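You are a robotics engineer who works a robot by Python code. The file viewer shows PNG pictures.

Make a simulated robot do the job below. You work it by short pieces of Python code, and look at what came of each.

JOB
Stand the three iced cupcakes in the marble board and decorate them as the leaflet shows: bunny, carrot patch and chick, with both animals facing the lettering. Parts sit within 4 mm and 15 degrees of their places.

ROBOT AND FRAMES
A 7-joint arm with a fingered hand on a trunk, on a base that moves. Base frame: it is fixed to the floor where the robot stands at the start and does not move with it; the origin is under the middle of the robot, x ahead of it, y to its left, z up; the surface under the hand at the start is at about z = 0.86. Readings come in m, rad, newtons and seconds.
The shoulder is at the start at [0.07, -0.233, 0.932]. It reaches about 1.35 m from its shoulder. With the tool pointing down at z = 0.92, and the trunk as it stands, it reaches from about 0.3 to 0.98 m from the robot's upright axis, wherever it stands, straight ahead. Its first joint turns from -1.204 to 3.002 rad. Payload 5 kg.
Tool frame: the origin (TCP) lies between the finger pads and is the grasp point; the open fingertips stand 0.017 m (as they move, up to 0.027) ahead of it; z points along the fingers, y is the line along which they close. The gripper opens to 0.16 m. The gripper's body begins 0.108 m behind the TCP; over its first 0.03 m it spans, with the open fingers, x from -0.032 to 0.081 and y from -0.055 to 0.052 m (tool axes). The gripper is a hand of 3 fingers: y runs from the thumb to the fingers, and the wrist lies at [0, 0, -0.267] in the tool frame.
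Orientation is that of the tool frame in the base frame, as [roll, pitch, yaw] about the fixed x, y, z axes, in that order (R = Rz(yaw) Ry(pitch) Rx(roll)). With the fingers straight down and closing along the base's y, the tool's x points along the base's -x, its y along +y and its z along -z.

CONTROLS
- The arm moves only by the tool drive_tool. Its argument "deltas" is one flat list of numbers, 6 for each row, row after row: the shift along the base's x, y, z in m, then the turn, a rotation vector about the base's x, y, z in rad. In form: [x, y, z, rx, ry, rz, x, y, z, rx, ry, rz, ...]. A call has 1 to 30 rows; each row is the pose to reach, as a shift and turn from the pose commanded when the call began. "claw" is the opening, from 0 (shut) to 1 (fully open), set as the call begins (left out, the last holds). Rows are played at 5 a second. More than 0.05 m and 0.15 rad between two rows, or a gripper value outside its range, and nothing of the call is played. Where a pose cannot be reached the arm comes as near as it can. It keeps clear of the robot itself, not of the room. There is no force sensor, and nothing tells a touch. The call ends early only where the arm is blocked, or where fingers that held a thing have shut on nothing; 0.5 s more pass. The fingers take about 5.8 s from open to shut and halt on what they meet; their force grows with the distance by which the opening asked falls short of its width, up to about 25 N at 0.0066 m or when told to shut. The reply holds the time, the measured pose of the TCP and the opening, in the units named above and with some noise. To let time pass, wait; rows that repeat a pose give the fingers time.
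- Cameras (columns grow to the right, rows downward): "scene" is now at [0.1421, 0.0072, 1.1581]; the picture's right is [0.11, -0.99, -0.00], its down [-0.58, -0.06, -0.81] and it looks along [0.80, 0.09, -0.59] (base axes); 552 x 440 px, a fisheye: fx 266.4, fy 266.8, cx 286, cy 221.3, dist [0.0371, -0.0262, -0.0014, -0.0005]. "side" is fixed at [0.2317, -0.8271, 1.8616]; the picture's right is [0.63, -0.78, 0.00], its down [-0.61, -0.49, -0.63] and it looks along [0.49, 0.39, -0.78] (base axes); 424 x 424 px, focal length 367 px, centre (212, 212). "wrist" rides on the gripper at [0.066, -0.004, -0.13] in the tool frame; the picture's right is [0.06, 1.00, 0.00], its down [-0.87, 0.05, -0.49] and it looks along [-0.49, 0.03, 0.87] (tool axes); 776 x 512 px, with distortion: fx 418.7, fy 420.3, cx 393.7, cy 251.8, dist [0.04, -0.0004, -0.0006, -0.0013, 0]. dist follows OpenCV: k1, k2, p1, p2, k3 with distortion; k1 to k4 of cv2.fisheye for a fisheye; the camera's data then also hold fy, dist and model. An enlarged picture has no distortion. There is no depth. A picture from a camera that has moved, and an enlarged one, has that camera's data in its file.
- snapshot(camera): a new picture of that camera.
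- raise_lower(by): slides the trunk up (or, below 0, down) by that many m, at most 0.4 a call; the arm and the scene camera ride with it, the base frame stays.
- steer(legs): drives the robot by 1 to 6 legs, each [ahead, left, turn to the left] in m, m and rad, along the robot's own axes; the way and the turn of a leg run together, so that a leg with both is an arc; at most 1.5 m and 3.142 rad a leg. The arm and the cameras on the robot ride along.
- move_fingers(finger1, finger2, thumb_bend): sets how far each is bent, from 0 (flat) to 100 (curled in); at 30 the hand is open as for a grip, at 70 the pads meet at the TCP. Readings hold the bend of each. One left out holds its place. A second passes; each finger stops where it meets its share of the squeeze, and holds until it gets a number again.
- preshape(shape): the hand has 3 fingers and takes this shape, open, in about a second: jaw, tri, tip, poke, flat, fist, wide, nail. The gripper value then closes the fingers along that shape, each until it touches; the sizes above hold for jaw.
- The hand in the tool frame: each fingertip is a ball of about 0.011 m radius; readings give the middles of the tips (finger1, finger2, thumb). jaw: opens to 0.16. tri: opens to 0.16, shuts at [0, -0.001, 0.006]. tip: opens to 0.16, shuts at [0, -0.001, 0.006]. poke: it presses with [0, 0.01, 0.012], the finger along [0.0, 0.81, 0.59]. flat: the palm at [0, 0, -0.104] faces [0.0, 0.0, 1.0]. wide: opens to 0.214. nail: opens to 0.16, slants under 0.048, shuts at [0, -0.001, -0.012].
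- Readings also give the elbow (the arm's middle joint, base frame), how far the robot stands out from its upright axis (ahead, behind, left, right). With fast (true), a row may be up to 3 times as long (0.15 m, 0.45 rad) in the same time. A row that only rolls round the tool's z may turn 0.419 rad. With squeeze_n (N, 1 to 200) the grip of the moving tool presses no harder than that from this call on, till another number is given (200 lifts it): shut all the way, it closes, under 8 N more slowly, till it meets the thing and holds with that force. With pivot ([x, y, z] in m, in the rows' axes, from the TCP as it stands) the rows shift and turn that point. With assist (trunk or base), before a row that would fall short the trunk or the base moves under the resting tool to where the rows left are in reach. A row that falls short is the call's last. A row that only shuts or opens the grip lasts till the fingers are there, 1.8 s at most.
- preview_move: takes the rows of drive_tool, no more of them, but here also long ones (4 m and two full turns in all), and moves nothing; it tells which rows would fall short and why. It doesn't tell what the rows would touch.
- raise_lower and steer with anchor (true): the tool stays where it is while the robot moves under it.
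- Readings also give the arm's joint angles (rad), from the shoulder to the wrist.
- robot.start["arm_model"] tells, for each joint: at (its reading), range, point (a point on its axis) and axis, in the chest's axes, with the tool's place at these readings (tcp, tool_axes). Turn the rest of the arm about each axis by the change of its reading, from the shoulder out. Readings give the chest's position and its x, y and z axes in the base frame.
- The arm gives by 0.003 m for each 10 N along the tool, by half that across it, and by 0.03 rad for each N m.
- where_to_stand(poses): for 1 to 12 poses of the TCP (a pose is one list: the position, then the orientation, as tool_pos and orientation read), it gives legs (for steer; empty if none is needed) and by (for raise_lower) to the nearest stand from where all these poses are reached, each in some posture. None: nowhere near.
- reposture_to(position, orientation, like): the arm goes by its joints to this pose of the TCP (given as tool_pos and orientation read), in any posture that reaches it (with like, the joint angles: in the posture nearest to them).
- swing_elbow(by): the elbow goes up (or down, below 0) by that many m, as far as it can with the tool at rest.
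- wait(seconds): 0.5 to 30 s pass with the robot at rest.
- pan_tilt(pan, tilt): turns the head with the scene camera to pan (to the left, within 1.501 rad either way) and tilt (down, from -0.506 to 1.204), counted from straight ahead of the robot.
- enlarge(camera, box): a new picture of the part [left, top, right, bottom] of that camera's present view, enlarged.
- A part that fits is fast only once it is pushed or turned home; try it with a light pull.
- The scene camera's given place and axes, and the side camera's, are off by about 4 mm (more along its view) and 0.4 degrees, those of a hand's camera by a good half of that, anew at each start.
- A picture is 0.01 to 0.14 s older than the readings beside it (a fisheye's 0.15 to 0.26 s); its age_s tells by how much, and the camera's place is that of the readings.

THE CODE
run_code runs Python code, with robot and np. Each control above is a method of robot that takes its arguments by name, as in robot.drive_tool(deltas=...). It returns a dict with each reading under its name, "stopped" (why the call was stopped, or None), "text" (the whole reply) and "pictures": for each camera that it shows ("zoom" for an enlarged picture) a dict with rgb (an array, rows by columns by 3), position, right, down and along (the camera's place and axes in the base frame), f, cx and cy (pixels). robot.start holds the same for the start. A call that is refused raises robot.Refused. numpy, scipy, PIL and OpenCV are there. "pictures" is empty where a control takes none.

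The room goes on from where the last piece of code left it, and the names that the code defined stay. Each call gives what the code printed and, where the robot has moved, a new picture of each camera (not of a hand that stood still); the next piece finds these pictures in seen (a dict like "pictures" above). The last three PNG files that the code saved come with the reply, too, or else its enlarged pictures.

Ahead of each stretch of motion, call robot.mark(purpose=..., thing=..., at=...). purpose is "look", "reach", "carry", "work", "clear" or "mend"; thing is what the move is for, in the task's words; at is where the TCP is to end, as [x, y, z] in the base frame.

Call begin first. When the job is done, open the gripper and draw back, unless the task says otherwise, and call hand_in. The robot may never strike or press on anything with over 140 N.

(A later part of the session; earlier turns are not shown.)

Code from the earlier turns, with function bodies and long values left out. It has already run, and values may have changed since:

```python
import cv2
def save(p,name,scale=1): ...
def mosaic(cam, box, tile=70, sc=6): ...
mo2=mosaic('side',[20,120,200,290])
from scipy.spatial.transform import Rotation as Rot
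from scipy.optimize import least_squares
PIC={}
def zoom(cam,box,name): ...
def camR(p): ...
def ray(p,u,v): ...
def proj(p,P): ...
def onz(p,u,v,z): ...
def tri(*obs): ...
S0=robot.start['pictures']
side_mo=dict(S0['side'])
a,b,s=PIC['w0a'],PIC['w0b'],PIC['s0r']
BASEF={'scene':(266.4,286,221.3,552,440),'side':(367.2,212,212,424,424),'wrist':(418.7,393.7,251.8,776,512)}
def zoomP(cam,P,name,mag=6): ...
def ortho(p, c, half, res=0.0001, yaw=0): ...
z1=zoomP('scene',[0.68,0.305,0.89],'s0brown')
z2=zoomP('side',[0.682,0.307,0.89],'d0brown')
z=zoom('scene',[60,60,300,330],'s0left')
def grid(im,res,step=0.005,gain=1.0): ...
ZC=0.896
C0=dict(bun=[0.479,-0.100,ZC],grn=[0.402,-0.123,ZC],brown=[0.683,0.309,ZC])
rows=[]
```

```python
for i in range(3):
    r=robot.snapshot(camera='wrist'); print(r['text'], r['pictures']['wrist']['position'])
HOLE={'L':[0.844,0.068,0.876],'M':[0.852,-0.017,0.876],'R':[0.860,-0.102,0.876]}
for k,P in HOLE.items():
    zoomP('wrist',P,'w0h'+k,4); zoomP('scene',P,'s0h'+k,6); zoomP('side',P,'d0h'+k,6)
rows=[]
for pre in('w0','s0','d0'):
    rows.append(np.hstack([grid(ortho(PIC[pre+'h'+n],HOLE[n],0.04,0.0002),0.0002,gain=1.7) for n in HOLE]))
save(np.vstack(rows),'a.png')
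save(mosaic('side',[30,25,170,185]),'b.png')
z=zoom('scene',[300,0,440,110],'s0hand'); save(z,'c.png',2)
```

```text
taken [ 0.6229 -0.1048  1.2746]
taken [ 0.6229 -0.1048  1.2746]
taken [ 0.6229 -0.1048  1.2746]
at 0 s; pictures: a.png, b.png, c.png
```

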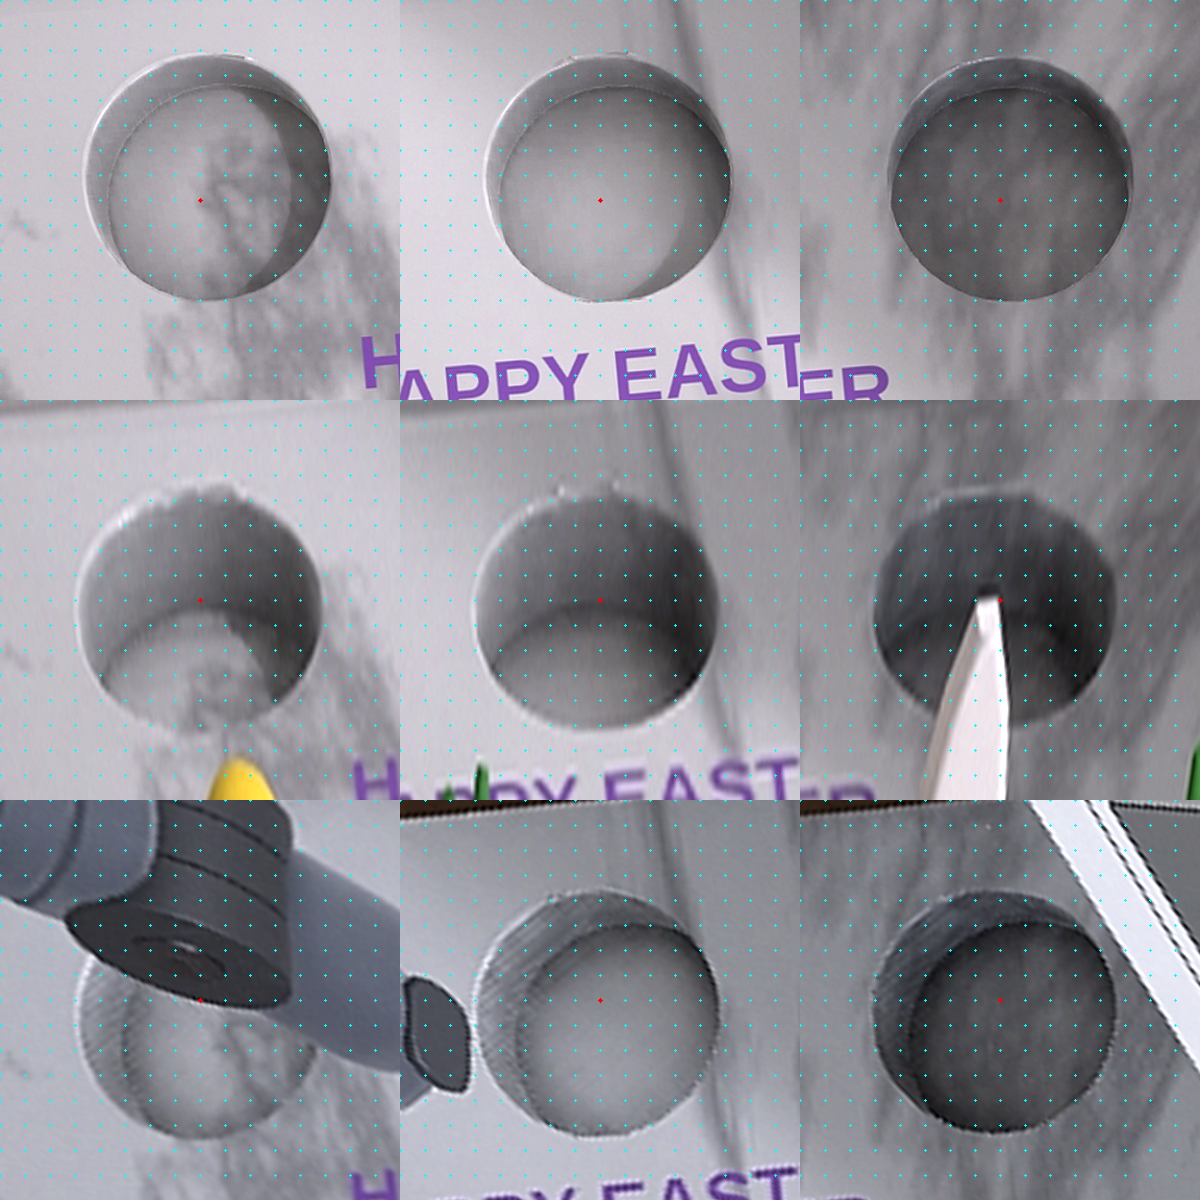

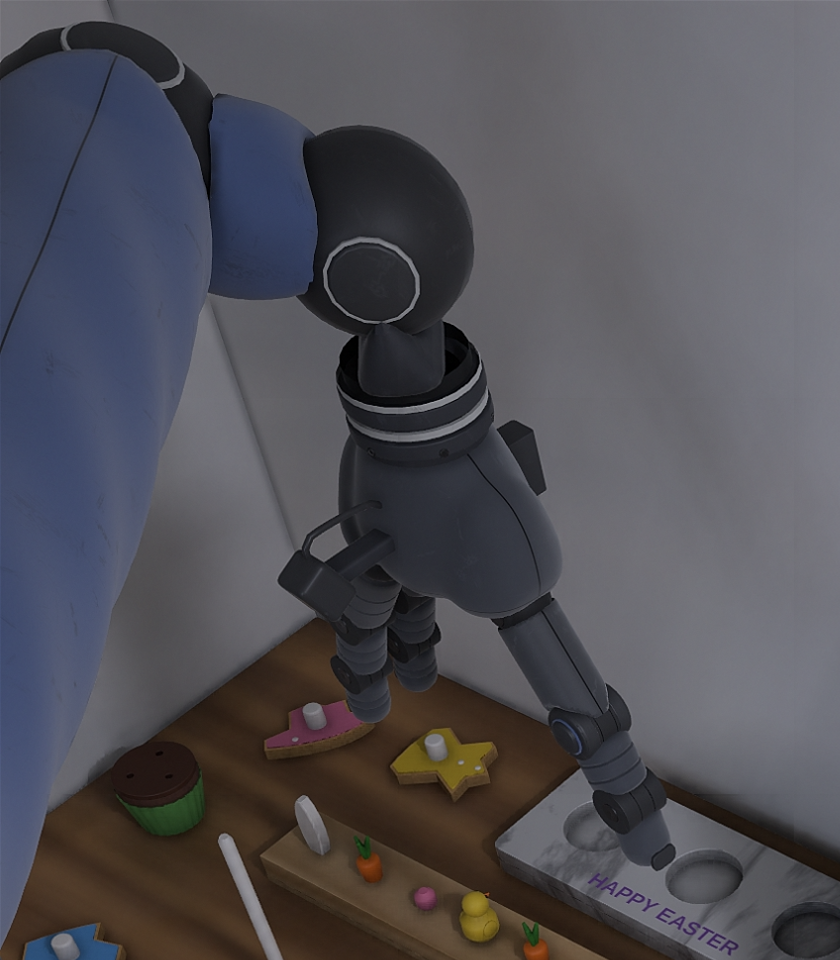

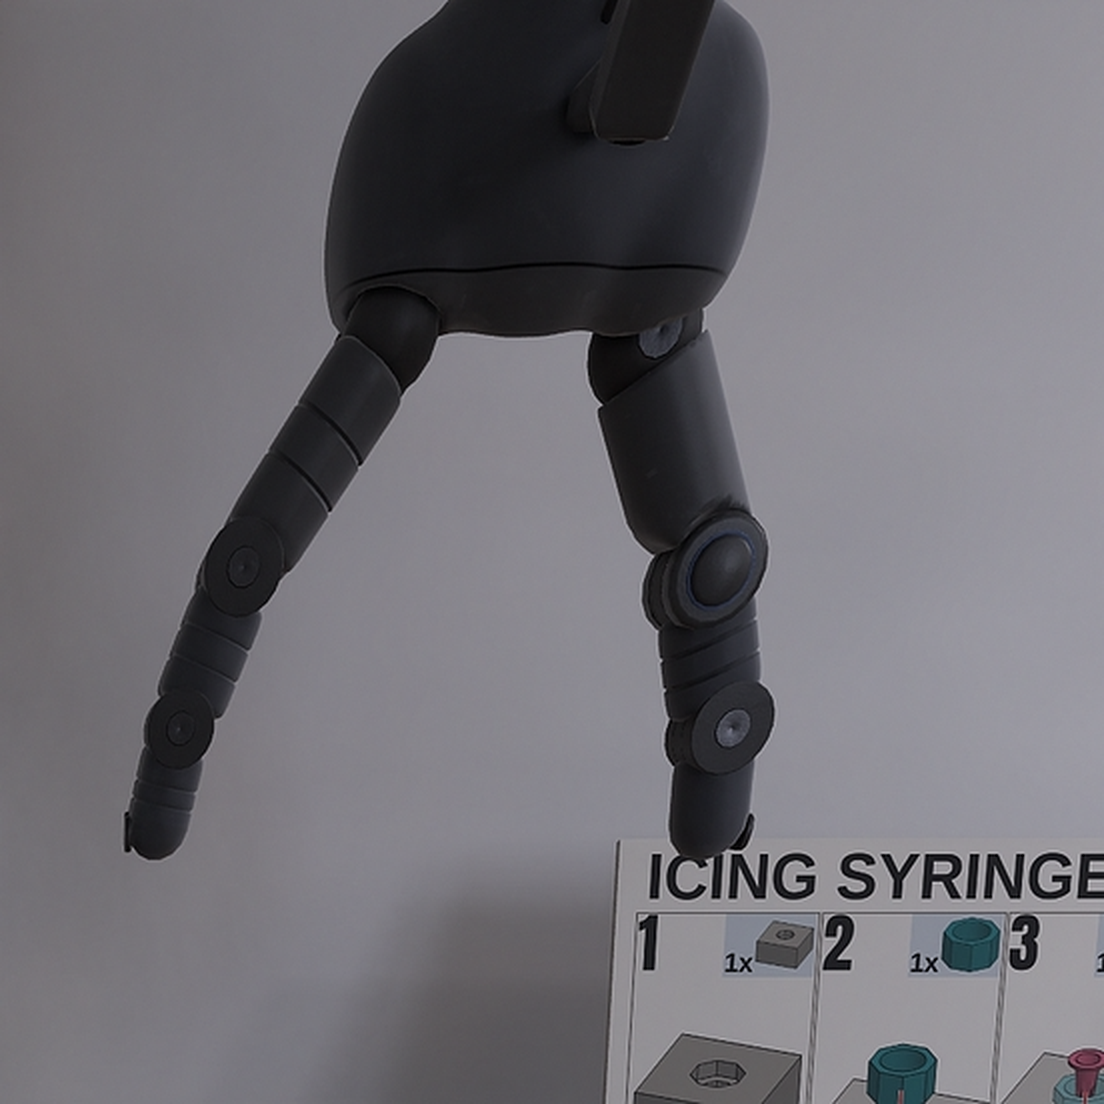

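```python
OBS=[]  # (landmark, picname, u, v, sigma_mm)
PIC['side_mo']=side_mo; side_mo['cam']='side'
def o2w(c,half,res,x,y,yaw=0):
    hx,hy=(half,half) if np.isscalar(half) else half
    a_=hx-y*res;b_=hy-x*res
    return np.array([c[0]+a_*np.cos(yaw)-b_*np.sin(yaw),c[1]+a_*np.sin(yaw)+b_*np.cos(yaw),c[2]])
def addw(l,pn,P,sig=0.3,p=None):
    u,v=proj(p or PIC[pn],P); OBS.append((l,pn,u,v,sig))
for pre,d in dict(w0=[(207,177),(208,178),(210,179)],s0=[(199,208),(197,210),(194,209)],d0=[(199,215),(197,213),(194,212)]).items():
    for k,xy in zip('LMR',d): addw('hole'+k,pre+'h'+k,o2w(HOLE[k],0.04,0.0002,*xy))
for n,ls in dict(bun=[('eye1',(256,187),(270,196)),('eye2',(300,331),(314,342)),('nose',(205,283),(222,292))],
                 grn=[('slot',(276,198),(290,209)),('fl',(210,387),(226,398))],
                 brown=[('h1',(155,182),(169,188)),('h2',(341,257),(355,263)),('h3',(181,380),(197,386))]).items():
    for l,xs,xd in ls:
        addw(n+'0'+l,'s0'+n,o2w(C0[n],0.035,0.000125,*xs)); addw(n+'0'+l,'d0'+n,o2w(C0[n],0.035,0.000125,*xd))
def addp(l,*obs,sig=0.5):
    for pn,u,v in obs: OBS.append((l,pn,u,v,sig))
addp('rackFR',('w0a',176/1.5,124/1.5),('s0r',1004/2,665/2))
addp('rackFL',('w0b',984/1.5,122/1.5),('s0r',55/2,664/2),('d0brown',775/2.5,712/2.5))
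addp('rackBR',('w0a',197/1.5,314/1.5),('s0r',970/2,614/2),('side_mo',841,477))
addp('nose',('w0b',513/1.5,238/1.5),('s0r',359/2,624/2),('side_mo',485,328))
addp('flower',('w0a',675/1.5,220/1.5),('s0r',698/2,605/2),('side_mo',654,408))
addp('chickhead',('w0a',1072/1.5,224/1.5),('s0r',471/2,578/2),('side_mo',535,334))
addp('earRtip',('w0a',489/1.5,270/1.5),('s0r',820/2,536/2),('side_mo',706,404))
addp('earLtip',('w0b',958/1.5,268/1.5),('s0r',124/2,536/2),('d0brown',879/2.5,569/2.5))
CORR={c:np.zeros(6) for c in('scene','side','wrist')}
PN={}
def pkey(p): return (p['cam'],)+tuple(np.round(p['position'],5))+tuple(np.round(p['along'],5))
def cp(p,corr=None,pn=None):
    if isinstance(p,str): p=PIC[p]
    corr=CORR[p['cam']] if corr is None else corr
    if pn is None: pn=PN.get(pkey(p),np.zeros(6))
    c=corr+pn; R=camR(p); q=dict(p)
    q['position']=np.array(p['position'])+R@c[:3]; R2=R@Rot.from_rotvec(c[3:]).as_matrix()
    q['right'],q['down'],q['along']=R2.T; return q
LM={}
PRI={'scene':np.r_[.003,.003,.005,[np.radians(.3)]*3],'side':np.r_[.003,.003,.005,[np.radians(.3)]*3],'wrist':np.r_[.0018,.0018,.003,[np.radians(.18)]*3]}
PNS=np.r_[[.0003]*3,[.001]*3]
def BA(verbose=True):
    from collections import Counter
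    cnt=Counter((o[0],pkey(PIC[o[1]])) for o in OBS); c2=Counter(k[0] for k in cnt)
    obs=[o for o in OBS if c2[o[0]]>1]
    ls=sorted({o[0] for o in obs}); keys=sorted({pkey(PIC[o[1]]) for o in obs if PIC[o[1]]['cam']!='side'})
    cams=['scene','side','wrist']
    X0=np.array([tri(*[(cp(o[1]),o[2],o[3]) for o in obs if o[0]==l])[0] for l in ls])
    li=np.array([ls.index(o[0]) for o in obs]); ci=np.array([cams.index(PIC[o[1]]['cam']) for o in obs])
    ki=np.array([keys.index(pkey(PIC[o[1]])) if PIC[o[1]]['cam']!='side' else len(keys) for o in obs])
    Rs=np.array([camR(PIC[o[1]]) for o in obs]);Ps=np.array([PIC[o[1]]['position'] for o in obs])
    dc=np.array([camR(PIC[o[1]]).T@ray(PIC[o[1]],o[2],o[3])[1] for o in obs]); sg=np.array([o[4] for o in obs])*1e-3
    pri=np.array([PRI[c] for c in cams]); nk=len(keys)
    def unpack(x): return x[:18].reshape(3,6)*pri,x[18:18+6*nk].reshape(nk,6)*PNS,X0+x[18+6*nk:].reshape(-1,3)*1e-3
    def err(x):
        C,K,X=unpack(x); c=C[ci]+np.vstack([K,np.zeros(6)])[ki]
        o=Ps+np.einsum('nij,nj->ni',Rs,c[:,:3]); d=np.einsum('nij,nj->ni',Rs,Rot.from_rotvec(c[:,3:]).apply(dc))
        w=X[li]-o; return w-d*np.sum(w*d,1)[:,None]
    f=lambda x:np.r_[(err(x)/sg[:,None]).ravel(),x[:18+6*nk]]
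    s=least_squares(f,np.zeros(18+6*nk+3*len(ls)))
    C,K,X=unpack(s.x); cov=np.linalg.inv(s.jac.T@s.jac); sd=np.sqrt(np.diag(cov))
    for c,v in zip(cams,C): CORR[c]=v
    for k,v in zip(keys,K): PN[k]=v
    e=np.linalg.norm(err(s.x),axis=1)*1000
    for l,x in zip(ls,X): LM[l]=x
    for i,c in enumerate(cams): print(c,np.round(C[i,:3]*1000,1),np.round(np.degrees(C[i,3:]),2),'sd',np.round(sd[6*i:6*i+3]*pri[i,:3]*1000,1),np.round(np.degrees(sd[6*i+3:6*i+6]*pri[i,3:]),2))
    print('cost',2*s.cost,'n',len(obs),'pose noise rms',np.sqrt((K**2).mean(0))*1000)
    if verbose:
        for j,l in enumerate(ls):
            if verbose is True or any(l.startswith(v) for v in verbose): print(l,X[j],'sd',np.round(sd[18+6*nk+3*j:][:3],1),'res',np.round(e[li==j],1))
BA()
def elev(p,c,hw,z0,z1,res=0.0001,az=None):
    # picture on the upright plane through c that faces the camera
    if az is None: d=np.array(c[:2])-p['position'][:2]; az=np.arctan2(d[1],d[0])
    rt=np.array([np.sin(az),-np.cos(az)])
    s,zz=np.meshgrid(np.arange(-hw,hw-1e-9,res),np.arange(z1,z0+1e-9,-res))
    uv=proj(p,np.c_[c[0]+s.ravel()*rt[0],c[1]+s.ravel()*rt[1],zz.ravel()]).astype(np.float32)
    return cv2.remap(p['rgb'],uv[:,0].reshape(s.shape)-.5,uv[:,1].reshape(s.shape)-.5,cv2.INTER_CUBIC)
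s=cp('s0r');sm=cp('side_mo')
print('block top corner',tri((s,714/2,908/2),(sm,306,654)),'bottom',tri((s,697/2,1065/2),(sm,333,700)))
print('block',tri((s,537/2,729/2),(sm,381,487)),tri((s,338/2,1004/2),(sm,113,613)))
print('rack bottom',tri((s,997/2,713/2),(sm,797,557)))
print('table corner',tri((cp('s0brown'),580/2,408/2),(cp('d0brown'),925/2.5,113/2.5)))
```

```text
scene [ 0.8 -1.4  0.9] [ 0.12  0.12 -0.1 ] sd [2.2 2.2 2.6] [0.19 0.18 0.18]
side [ 0.6  0.  -1.4] [0.08 0.15 0.26] sd [2.6 2.5 4.3] [0.13 0.13 0.15]
wrist [ 0.5 -0.6  0.6] [ 0.03  0.05 -0.07] sd [1.6 1.6 2.5] [0.16 0.16 0.13]
cost 13.280930933439322 n 48 pose noise rms [0.0116 0.0156 0.0046 0.0653 0.0825 0.0972]
brown0h1 [0.7025 0.3257 0.895 ] sd [2.8 3.2 3.6] res [0. 0.]
brown0h2 [0.6929 0.3022 0.8952] sd [2.8 3.1 3.5] res [0. 0.]
brown0h3 [0.6777 0.3225 0.8949] sd [2.8 3.2 3.5] res [0. 0.]
bun0eye1 [ 0.4937 -0.0988  0.8971] sd [2.1 1.8 2.7] res [0. 0.]
bun0eye2 [ 0.4754 -0.1042  0.8972] sd [2.1 1.8 2.7] res [0. 0.]
bun0nose [ 0.4818 -0.0925  0.8969] sd [2.1 1.8 2.7] res [0.1 0.1]
chickhead [0.7343 0.0525 0.9037] sd [2.5 2.1 3.1] res [0.2 0.2 0.2]
earLtip [0.7191 0.1902 0.9214] sd [2.6 2.6 3.2] res [0.3 0.1 0.3]
earRtip [ 0.748  -0.0849  0.9222] sd [2.4 1.9 2.9] res [0.2 0.2 0.2]
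flower [ 0.7428 -0.0396  0.8928] sd [2.5 2.  3. ] res [0.3 0.2 0.3]
grn0fl [ 0.3912 -0.1159  0.8972] sd [2.1 1.9 2.7] res [0. 0.]
grn0slot [ 0.4148 -0.1241  0.8973] sd [2.1 1.9 2.7] res [0. 0.]
holeL [0.8464 0.0665 0.8776] sd [2.9 2.3 3.4] res [0.1 0.  0.1]
holeM [ 0.8543 -0.0183  0.8777] sd [2.8 2.1 3.3] res [0.1 0.  0.1]
holeR [ 0.8619 -0.103   0.878 ] sd [2.8 2.1 3.2] res [0.  0.2 0.1]
nose [0.7283 0.0981 0.8843] sd [2.6 2.3 3.2] res [0.1 0.3 0.3]
rackBR [ 0.7796 -0.1565  0.8791] sd [2.5 2.  3.1] res [0.4 0.8 0.9]
rackFL [0.6918 0.2162 0.8773] sd [2.6 2.7 3.4] res [0.2 0.1 0.3]
rackFR [ 0.7309 -0.1616  0.8788] sd [2.4 1.9 3. ] res [0.2 0.2]
block top corner (array([ 0.4957, -0.0363,  0.9114]), [3.5, 3.5]) bottom (array([ 0.4966, -0.0348,  0.8588]), [0.8, 0.8])
block (array([0.5929, 0.0192, 0.9139]), [0.2, 0.2]) (array([0.4448, 0.0615, 0.9138]), [0.3, 0.3])
rack bottom (array([ 0.7312, -0.1635,  0.8574]), [0.3, 0.3])
table corner (array([0.8882, 0.4105, 0.8513]), [0.6, 0.6])
at 0 s; pictures: none, as the robot has not moved
```

```python
import inspect
ZG=[['brown0h1','brown0h2','brown0h3','bun0eye1','bun0eye2','bun0nose','grn0fl','grn0slot'],['holeL','holeM','holeR'],['rackFL','rackFR','rackBR'],['earLtip','earRtip']]
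def BA(verbose=True):
    from collections import Counter
    cnt=Counter((o[0],pkey(PIC[o[1]])) for o in OBS); c2=Counter(k[0] for k in cnt)
    obs=[o for o in OBS if c2[o[0]]>1]
    ls=sorted({o[0] for o in obs}); keys=sorted({pkey(PIC[o[1]]) for o in obs if PIC[o[1]]['cam']!='side'})
    cams=['scene','side','wrist']
    X0=np.array([tri(*[(cp(o[1]),o[2],o[3]) for o in obs if o[0]==l])[0] for l in ls])
    li=np.array([ls.index(o[0]) for o in obs]); ci=np.array([cams.index(PIC[o[1]]['cam']) for o in obs])
    ki=np.array([keys.index(pkey(PIC[o[1]])) if PIC[o[1]]['cam']!='side' else len(keys) for o in obs])
    Rs=np.array([camR(PIC[o[1]]) for o in obs]);Ps=np.array([PIC[o[1]]['position'] for o in obs])
    dc=np.array([camR(PIC[o[1]]).T@ray(PIC[o[1]],o[2],o[3])[1] for o in obs]); sg=np.array([o[4] for o in obs])*1e-3
    pri=np.array([PRI[c] for c in cams]); nk=len(keys)
    gs=[[ls.index(l) for l in g if l in ls] for g in ZG]; gs=[g for g in gs if len(g)>1]
    def unpack(x): return x[:18].reshape(3,6)*pri,x[18:18+6*nk].reshape(nk,6)*PNS,X0+x[18+6*nk:].reshape(-1,3)*1e-3
    def err(x):
        C,K,X=unpack(x); c=C[ci]+np.vstack([K,np.zeros(6)])[ki]
        o=Ps+np.einsum('nij,nj->ni',Rs,c[:,:3]); d=np.einsum('nij,nj->ni',Rs,Rot.from_rotvec(c[:,3:]).apply(dc))
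        w=X[li]-o; return w-d*np.sum(w*d,1)[:,None]
    def f(x):
        X=unpack(x)[2]
        return np.r_[(err(x)/sg[:,None]).ravel(),x[:18+6*nk],np.concatenate([(X[g,2]-X[g,2].mean())/0.0002 for g in gs])]
    s=least_squares(f,np.zeros(18+6*nk+3*len(ls)),max_nfev=8)
    C,K,X=unpack(s.x); cov=np.linalg.inv(s.jac.T@s.jac); sd=np.sqrt(np.diag(cov))
    for c,v in zip(cams,C): CORR[c]=v
    for k,v in zip(keys,K): PN[k]=v
    e=np.linalg.norm(err(s.x),axis=1)*1000
    for l,x in zip(ls,X): LM[l]=x
    for i,c in enumerate(cams): print(c,np.round(C[i,:3]*1000,1),np.round(np.degrees(C[i,3:]),2),'sd',np.round(sd[6*i:6*i+3]*pri[i,:3]*1000,1),np.round(np.degrees(sd[6*i+3:6*i+6]*pri[i,3:]),2))
    print('cost',2*s.cost,'n',len(obs),'pose noise rms',np.sqrt((K**2).mean(0))*1000)
    if verbose:
        for j,l in enumerate(ls):
            if verbose is True or any(l.startswith(v) for v in verbose): print(l,X[j],'sd',np.round(sd[18+6*nk+3*j:][:3],1),'res',np.round(e[li==j],1))
BA()
sm=cp('side_mo'); W0=dict(S0['wrist'],cam='wrist'); PIC['W0']=W0; SC0=dict(S0['scene'],cam='scene');PIC['SC0']=SC0
print('leaflet front-left foot',tri((cp('W0'),250,101),(sm,847,641)))
print('leaflet top-left',tri((cp('s0hand'),618/2,840/2),(sm,974,140)))
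print('leaflet back foot',onz(cp('W0'),285,275,0.858))
print('left edge',onz(cp('s0brown'),580/2,408/2,0.858),onz(cp('s0brown'),2/2,1072/2,0.858),onz(cp('s0left'),325/2,992/2,0.858))
print('back edge',onz(cp('w0a'),600/1.5,748/1.5,0.858),onz(cp('s0r'),200/2,522/2,0.858),onz(cp('s0r'),1000/2,522/2,0.858))
print('plunger',tri((cp('s0r'),260/2,412/2),(cp('d0brown'),684/2.5,662/2.5)))
gc=LM['grn0slot']+np.array([-67,24,0])*0.000125
save(grid(elev(cp('s0grn'),gc,0.04,0.83,0.93),0.0001,gain=2),'a.png')
TH=np.radians(5.6); U=np.array([np.cos(TH),np.sin(TH),0]);V=np.array([-np.sin(TH),np.cos(TH),0])
step=(LM['nose']-LM['flower'])/3; step[2]=0; print(step,np.linalg.norm(step),np.degrees(np.arctan2(-step[0],step[1])))
names=['earL','car1','nose','chick','car2','flower','earR','car3']
RACK={n:np.r_[(LM['nose']+step*(2-i))[:2],LM['rackFR'][2]] for i,n in enumerate(names)}
ims=[];ims2=[]
for n in names:
    zoomP('scene',RACK[n]+[0,0,.02],'s0'+n,8); ims.append(grid(elev(cp('s0'+n),RACK[n],0.02,RACK[n][2]-0.01,RACK[n][2]+0.05),0.0001,gain=2))
    zoomP('wrist',RACK[n]+[0,0,.02],'w0'+n,8); ims2.append(grid(ortho(cp('w0'+n),RACK[n]+[0,0,0.02],0.02,0.0001,TH),0.0001,gain=1.6))
save(np.vstack([np.hstack(ims[:4]),np.hstack(ims[4:])]),'b.png')
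save(np.vstack([np.hstack(ims2[:4]),np.hstack(ims2[4:])]),'c.png')
```

```text
scene [ 0.6 -1.4  1.4] [0.23 0.09 0.07] sd [2.1 2.2 2.5] [0.11 0.15 0.1 ]
side [ 1.3  0.4 -0.4] [0.12 0.07 0.3 ] sd [2.6 2.5 4.2] [0.12 0.12 0.12]
wrist [ 0.7 -0.6 -0.2] [ 0.04  0.09 -0.04] sd [1.6 1.6 2.3] [0.16 0.15 0.13]
cost 16.065715575252028 n 48 pose noise rms [0.0136 0.0159 0.004  0.1152 0.1188 0.0622]
brown0h1 [0.7014 0.3247 0.8977] sd [2.7 2.9 2.6] res [0. 0.]
brown0h2 [0.6919 0.3013 0.8977] sd [2.6 2.8 2.6] res [0. 0.]
brown0h3 [0.6766 0.3214 0.8976] sd [2.6 2.9 2.6] res [0.1 0.1]
bun0eye1 [ 0.4936 -0.0979  0.8977] sd [2.  1.7 2.6] res [0. 0.]
bun0eye2 [ 0.4753 -0.1033  0.8977] sd [2.  1.7 2.6] res [0.1 0.1]
bun0nose [ 0.4817 -0.0916  0.8976] sd [2.  1.7 2.6] res [0.1 0.1]
chickhead [0.7336 0.0526 0.9052] sd [2.4 2.1 2.7] res [0.2 0.2 0.2]
earLtip [0.7184 0.1898 0.9233] sd [2.5 2.5 2.6] res [0.3 0.1 0.2]
earRtip [ 0.7473 -0.0845  0.9232] sd [2.4 1.8 2.6] res [0.2 0.2 0.2]
flower [ 0.7421 -0.0392  0.894 ] sd [2.4 1.9 2.7] res [0.3 0.2 0.3]
grn0fl [ 0.3912 -0.1148  0.8976] sd [2.  1.7 2.6] res [0. 0.]
grn0slot [ 0.4148 -0.1231  0.8977] sd [2.  1.7 2.6] res [0. 0.]
holeL [0.8454 0.0666 0.8793] sd [2.8 2.2 2.7] res [0.1 0.1 0. ]
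holeM [ 0.8533 -0.018   0.8792] sd [2.7 2.1 2.7] res [0.1 0.  0.1]
holeR [ 0.8611 -0.1026  0.8792] sd [2.7 2.  2.7] res [0.  0.1 0.1]
nose [0.7276 0.0982 0.886 ] sd [2.5 2.2 2.7] res [0.1 0.3 0.3]
rackBR [ 0.7791 -0.1559  0.8797] sd [2.5 1.9 2.7] res [0.5 0.7 1.1]
rackFL [0.6909 0.2156 0.8796] sd [2.5 2.6 2.7] res [0.3 0.2 0.4]
rackFR [ 0.7302 -0.161   0.8796] sd [2.4 1.9 2.7] res [0.1 0.1]
leaflet front-left foot (array([ 0.7014, -0.2312,  0.8644]), [0.3, 0.3])
leaflet top-left (array([ 0.8514, -0.2165,  1.1219]), [0.5, 0.5])
leaflet back foot [ 0.8946 -0.2133  0.858 ]
left edge [0.8795 0.4055 0.858 ] [0.5297 0.3697 0.858 ] [0.2913 0.3426 0.858 ]
back edge [ 0.9263 -0.0335  0.858 ] [0.9007 0.2067 0.858 ] [ 0.9436 -0.2034  0.858 ]
plunger (array([0.6303, 0.1129, 1.0028]), [0.4, 0.4])
[-0.0048  0.0458  0.    ] 0.04604487578867258 6.034789114112102
at 0 s; pictures: a.png, b.png, c.png
```

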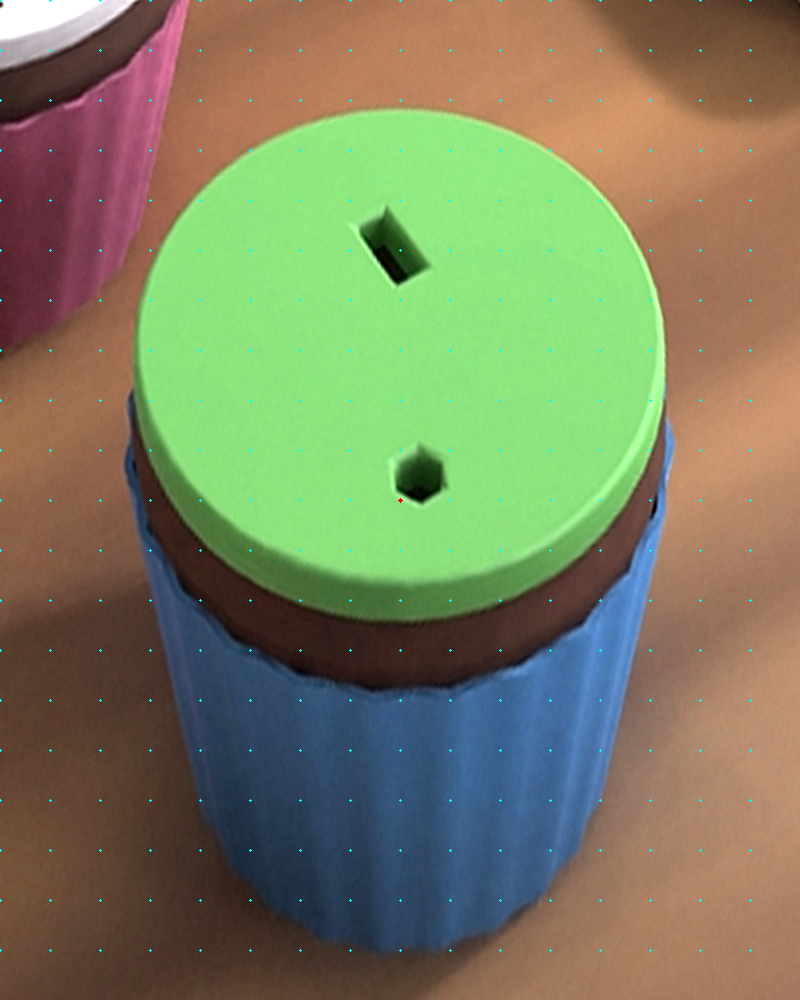

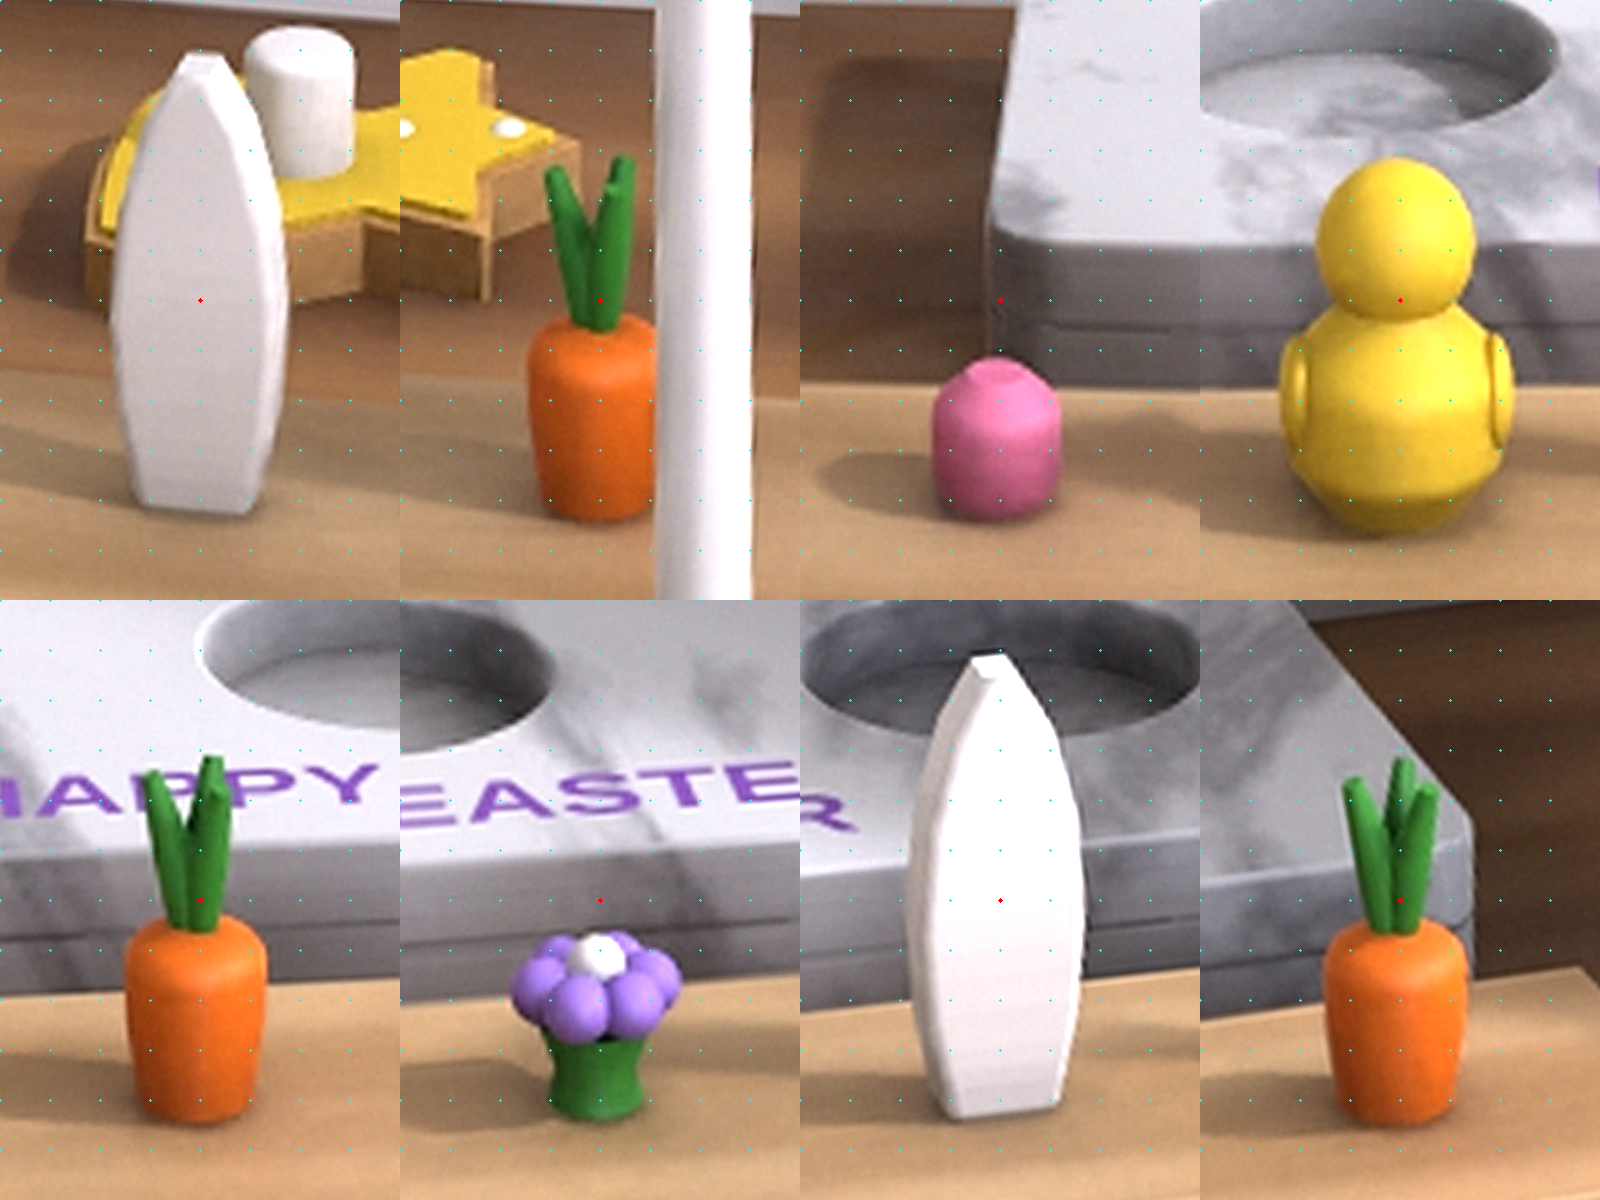

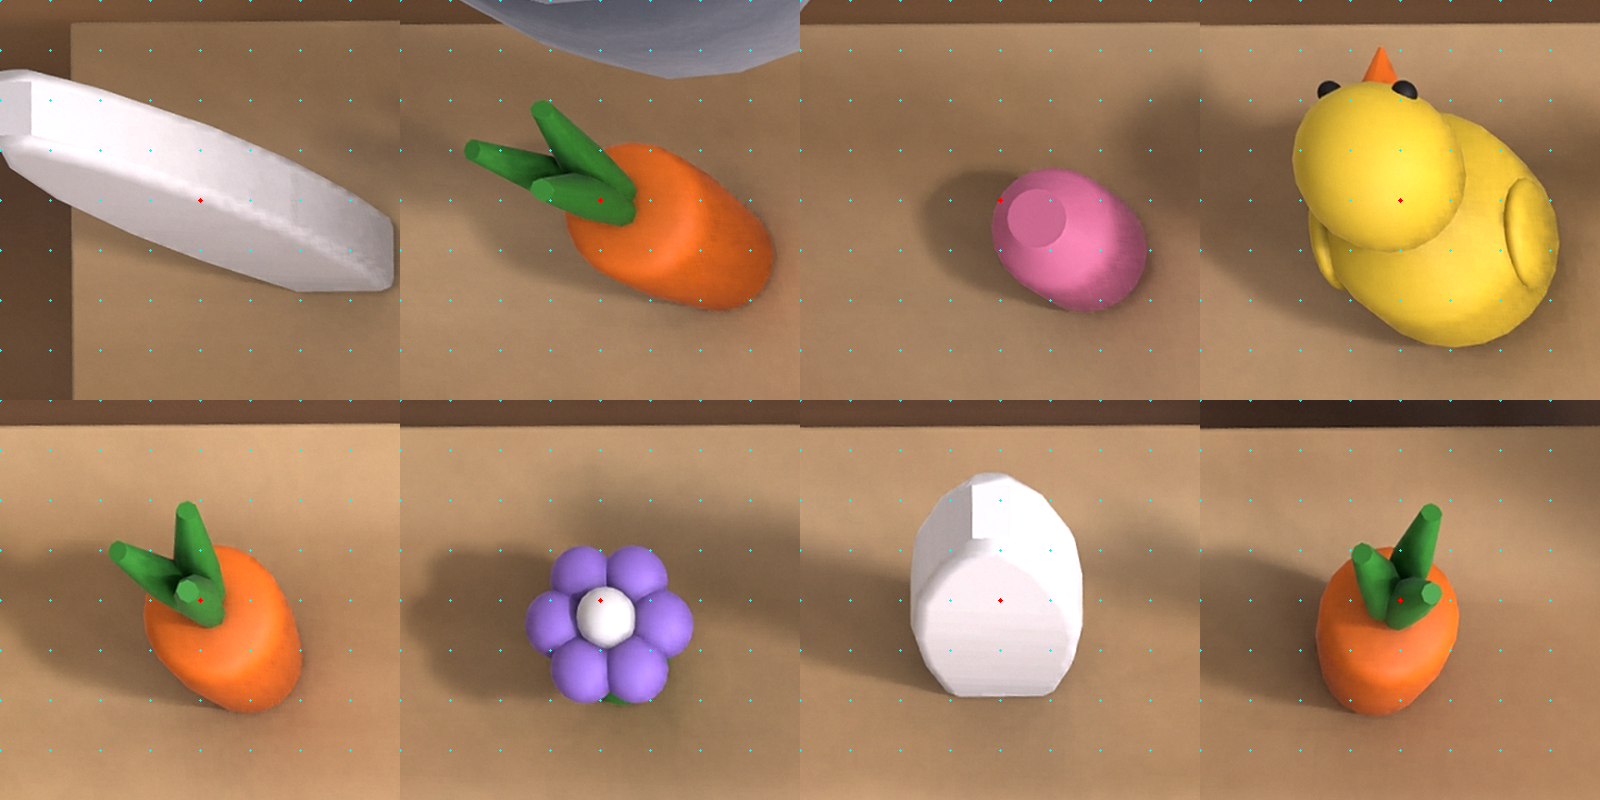

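```python
z=zoom('side',[20,0,110,135],'d0corner'); print(z['f'])
im=np.clip(z['rgb'].astype(float)*2,0,255).astype(np.uint8); save(im,'a.png',2.5)
T0=np.array(robot.start['tool_pos'])
save(grid(elev(cp('s0hand'),T0,0.12,T0[2]-0.04,T0[2]+0.2,0.0002,az=0),0.0002,0.01,gain=2),'b.png')
z=zoom('wrist',[340,250,600,400],'w0wall'); save(np.clip(z['rgb'].astype(float)*2.5,0,255).astype(np.uint8),'c.png',1.5)
```

```text
1153.1
at 0 s; pictures: a.png, b.png, c.png
```

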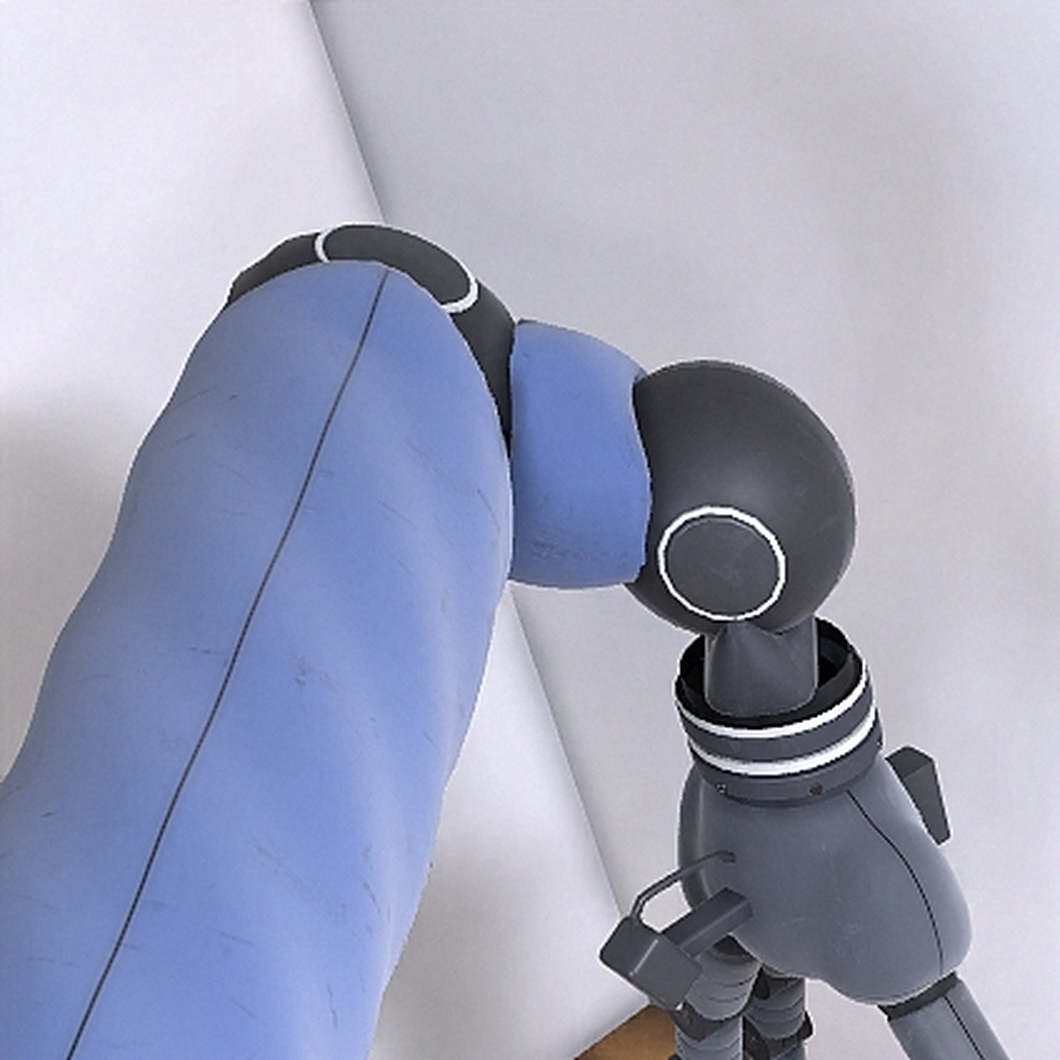

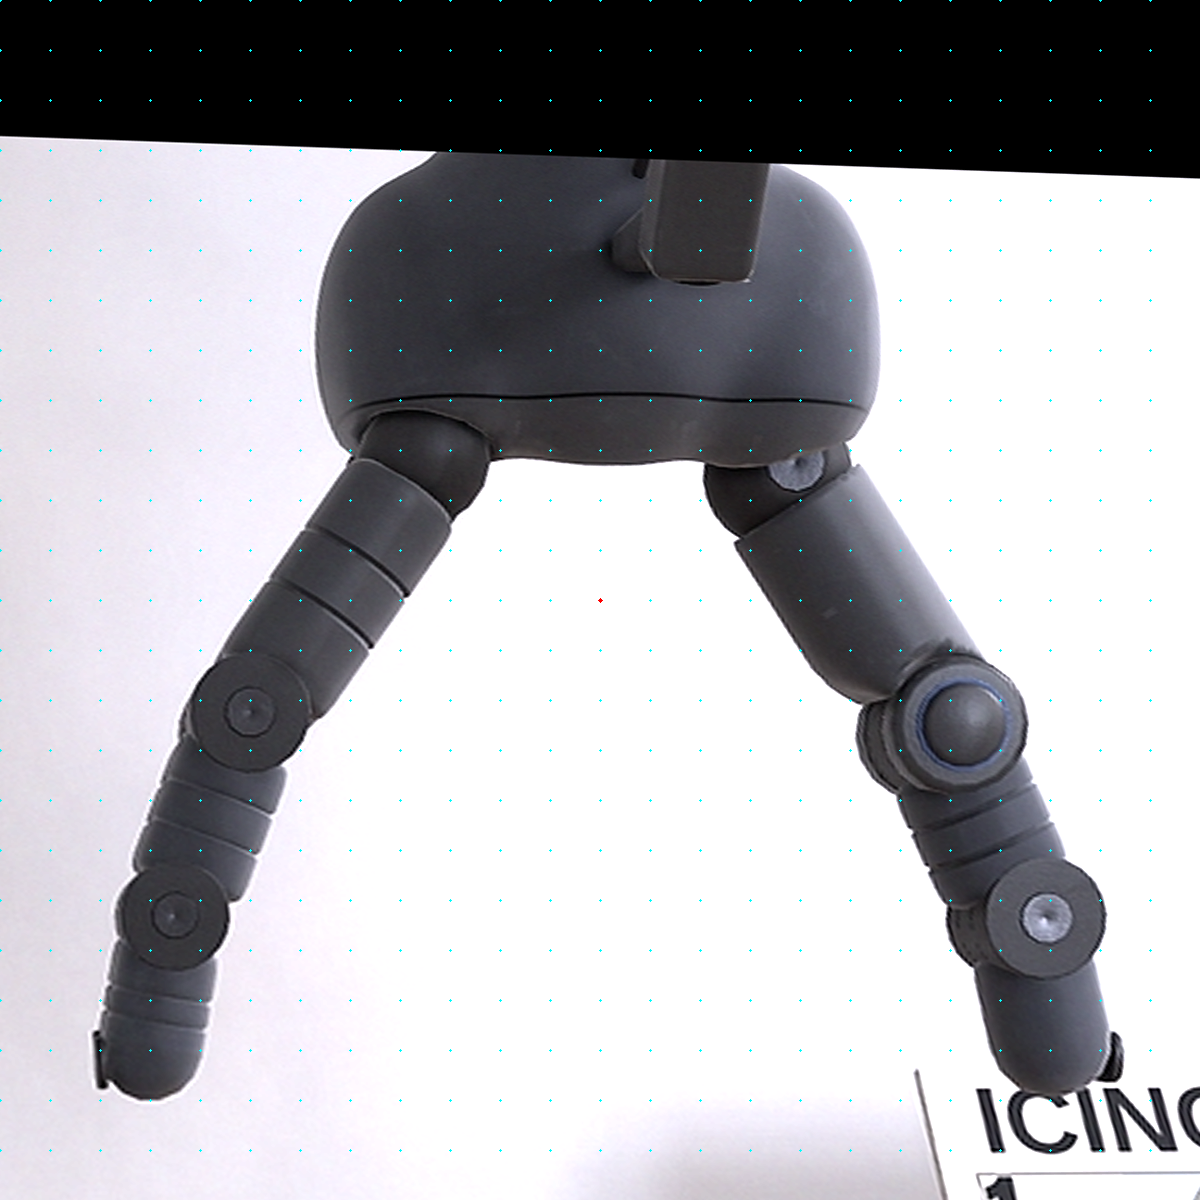

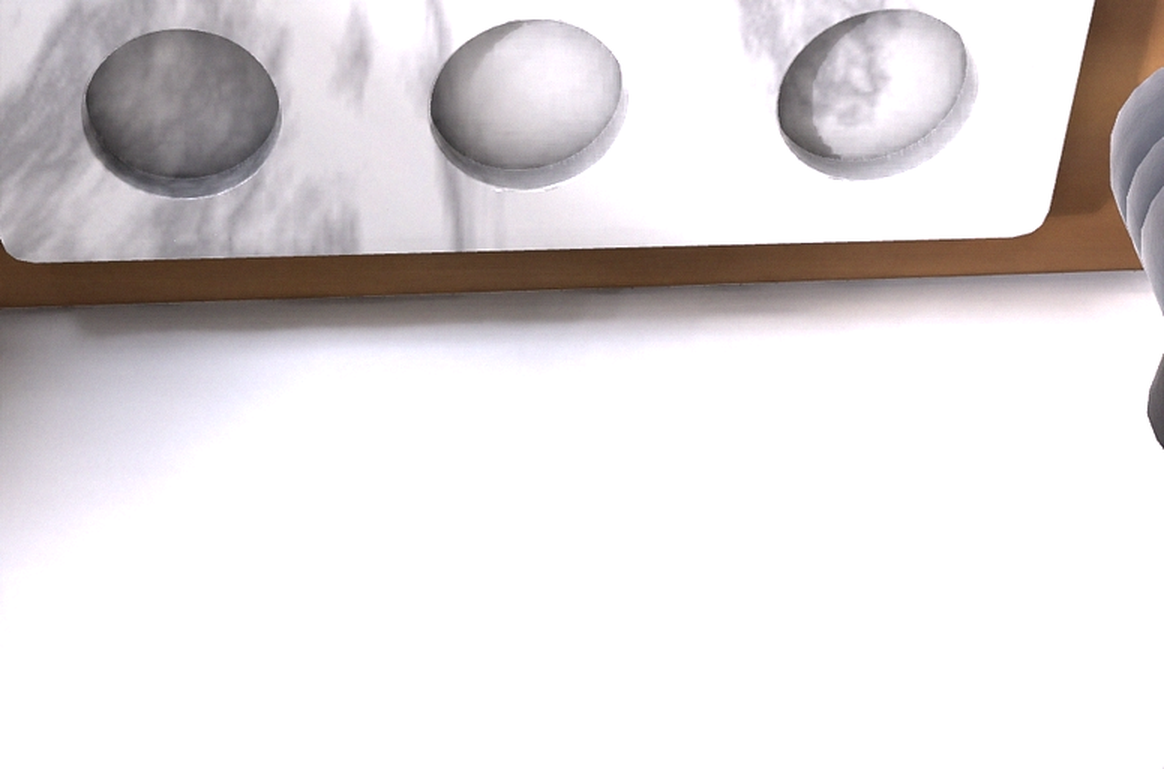

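```python
def vline(obs):
    A=[];b=[]
    for p,u,v in obs:
        o,d=ray(p,u,v); n=np.array([-d[1],d[0]]);n/=np.linalg.norm(n); A.append(n);b.append(n@o[:2])
    x=np.linalg.lstsq(np.array(A),np.array(b),rcond=None)[0]; return x,(np.array(A)@x-b)*1000
wc,res=vline([(cp('d0corner'),310/2.5,0),(cp('d0corner'),383/2.5,220/2.5),(cp('d0corner'),510/2.5,587/2.5),(cp('d0corner'),620/2.5,912/2.5),(cp('s0brown'),469/2,0),(cp('s0brown'),566/2,405/2),(cp('s0left'),615/2,0)])
print(wc,res)
TH=np.radians(6.0); U=np.array([np.cos(TH),np.sin(TH),0]);V=np.array([-np.sin(TH),np.cos(TH),0])
tc=onz(cp('s0brown'),580/2,408/2,0.8595); print(tc,(np.r_[wc,0]-tc)@U,(np.r_[wc,0]-tc)@V)
e1=onz(cp('w0wall'),0,308/1.5,0.8595);e2=onz(cp('w0wall'),1140/1.5,270/1.5,0.8595); print(e1,e2,np.degrees(np.arctan2(e1[0]-e2[0],e2[1]-e1[1])))
b1=onz(cp('w0wall'),50/1.5,262/1.5,0.8792);b2=onz(cp('w0wall'),1000/1.5,238/1.5,0.8792); print(b1,b2,np.degrees(np.arctan2(b1[0]-b2[0],b2[1]-b1[1])))
print('edge from holeL',(e2-LM['holeL'])@U,'wall from holeL',(np.r_[wc,0]-LM['holeL'])@U)
bc=(LM['brown0h1']+LM['brown0h2']+LM['brown0h3'])/3; print(bc,(np.r_[wc,0]-bc)@V)
o,d=ray(cp('d0corner'),920/2.5,790/2.5); 
for x in (0.72,0.74,0.76,0.92): print(o+d*(x-o[0])/d[0])

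R0=np.array([[-1,0,0],[0,1,0],[0,0,-1.]])
def RY(psi,tilt=0,az=0):
    # psi: yaw in deg; the hand's body leans by tilt deg toward azimuth az
    a=np.radians(az); ax=np.array([-np.sin(a),np.cos(a),0])
    return Rot.from_rotvec(ax*np.radians(tilt)).as_matrix()@Rot.from_euler('z',psi,degrees=True).as_matrix()@R0
CMD={'p':np.array(robot.start['tool_pos']),'R':Rot.from_euler('xyz',robot.start['orientation']).as_matrix()}
def todeltas(poses):
    out=[];prev=np.zeros(3)
    for p,R in poses:
        rv=Rot.from_matrix(R@CMD['R'].T).as_rotvec(); n=np.linalg.norm(rv)
        if n>1:
            alt=rv*(n-2*np.pi)/n
            if np.linalg.norm(alt-prev)<np.linalg.norm(rv-prev): rv=alt
        prev=rv; out+=list(np.array(p)-CMD['p'])+list(rv)
    return [float(x) for x in out]
def preview(poses):
    r=robot.preview_move(deltas=todeltas(poses)); print(r['text']); return r
r=preview([([0.484,-0.10,1.0],RY(-35)),([0.484,-0.10,0.90],RY(-35)),([0.484,-0.10,1.0],RY(-35)),([0.845,0.066,1.0],RY(44)),([0.845,0.066,0.91],RY(44)),([0.845,0.066,1.0],RY(44)),([0.69,0.316,1.0],RY(70)),([0.69,0.316,0.9],RY(70))])
```

```text
[0.8867 0.4132] [ 0.5235 -0.3671  0.2144 -0.3677 -0.2986 -0.5522  0.8481]
[0.8758 0.4035 0.8595] 0.01190174044419922 0.00845043160765173
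[ 0.937  -0.1489  0.8595] [0.9055 0.158  0.8595] 5.859169615529181
[ 0.9066 -0.134   0.8792] [0.8844 0.107  0.8792] 5.269820444900906
edge from holeL 0.06924410164401923 wall from holeL 0.07728553008520057
[0.69   0.3158 0.8976] 0.07628435182019497
[ 0.72   -0.1239  1.3031]
[ 0.74   -0.095   1.2802]
[ 0.76   -0.0661  1.2573]
[0.92   0.1649 1.0742]
would fall short: row 7 (row 7: the arm would meet the robot's body; short by 0.042 m and 0.07 rad; another posture of the arm reaches the last pose; with assist the robot looks for a place from which the rows are in reach)
fingertips at the last pose, as now bent (base frame): [[0.6, 0.334, 0.894], [0.61, 0.362, 0.894], [0.776, 0.286, 0.896]]
at 0 s; pictures: scene, wrist, side
```

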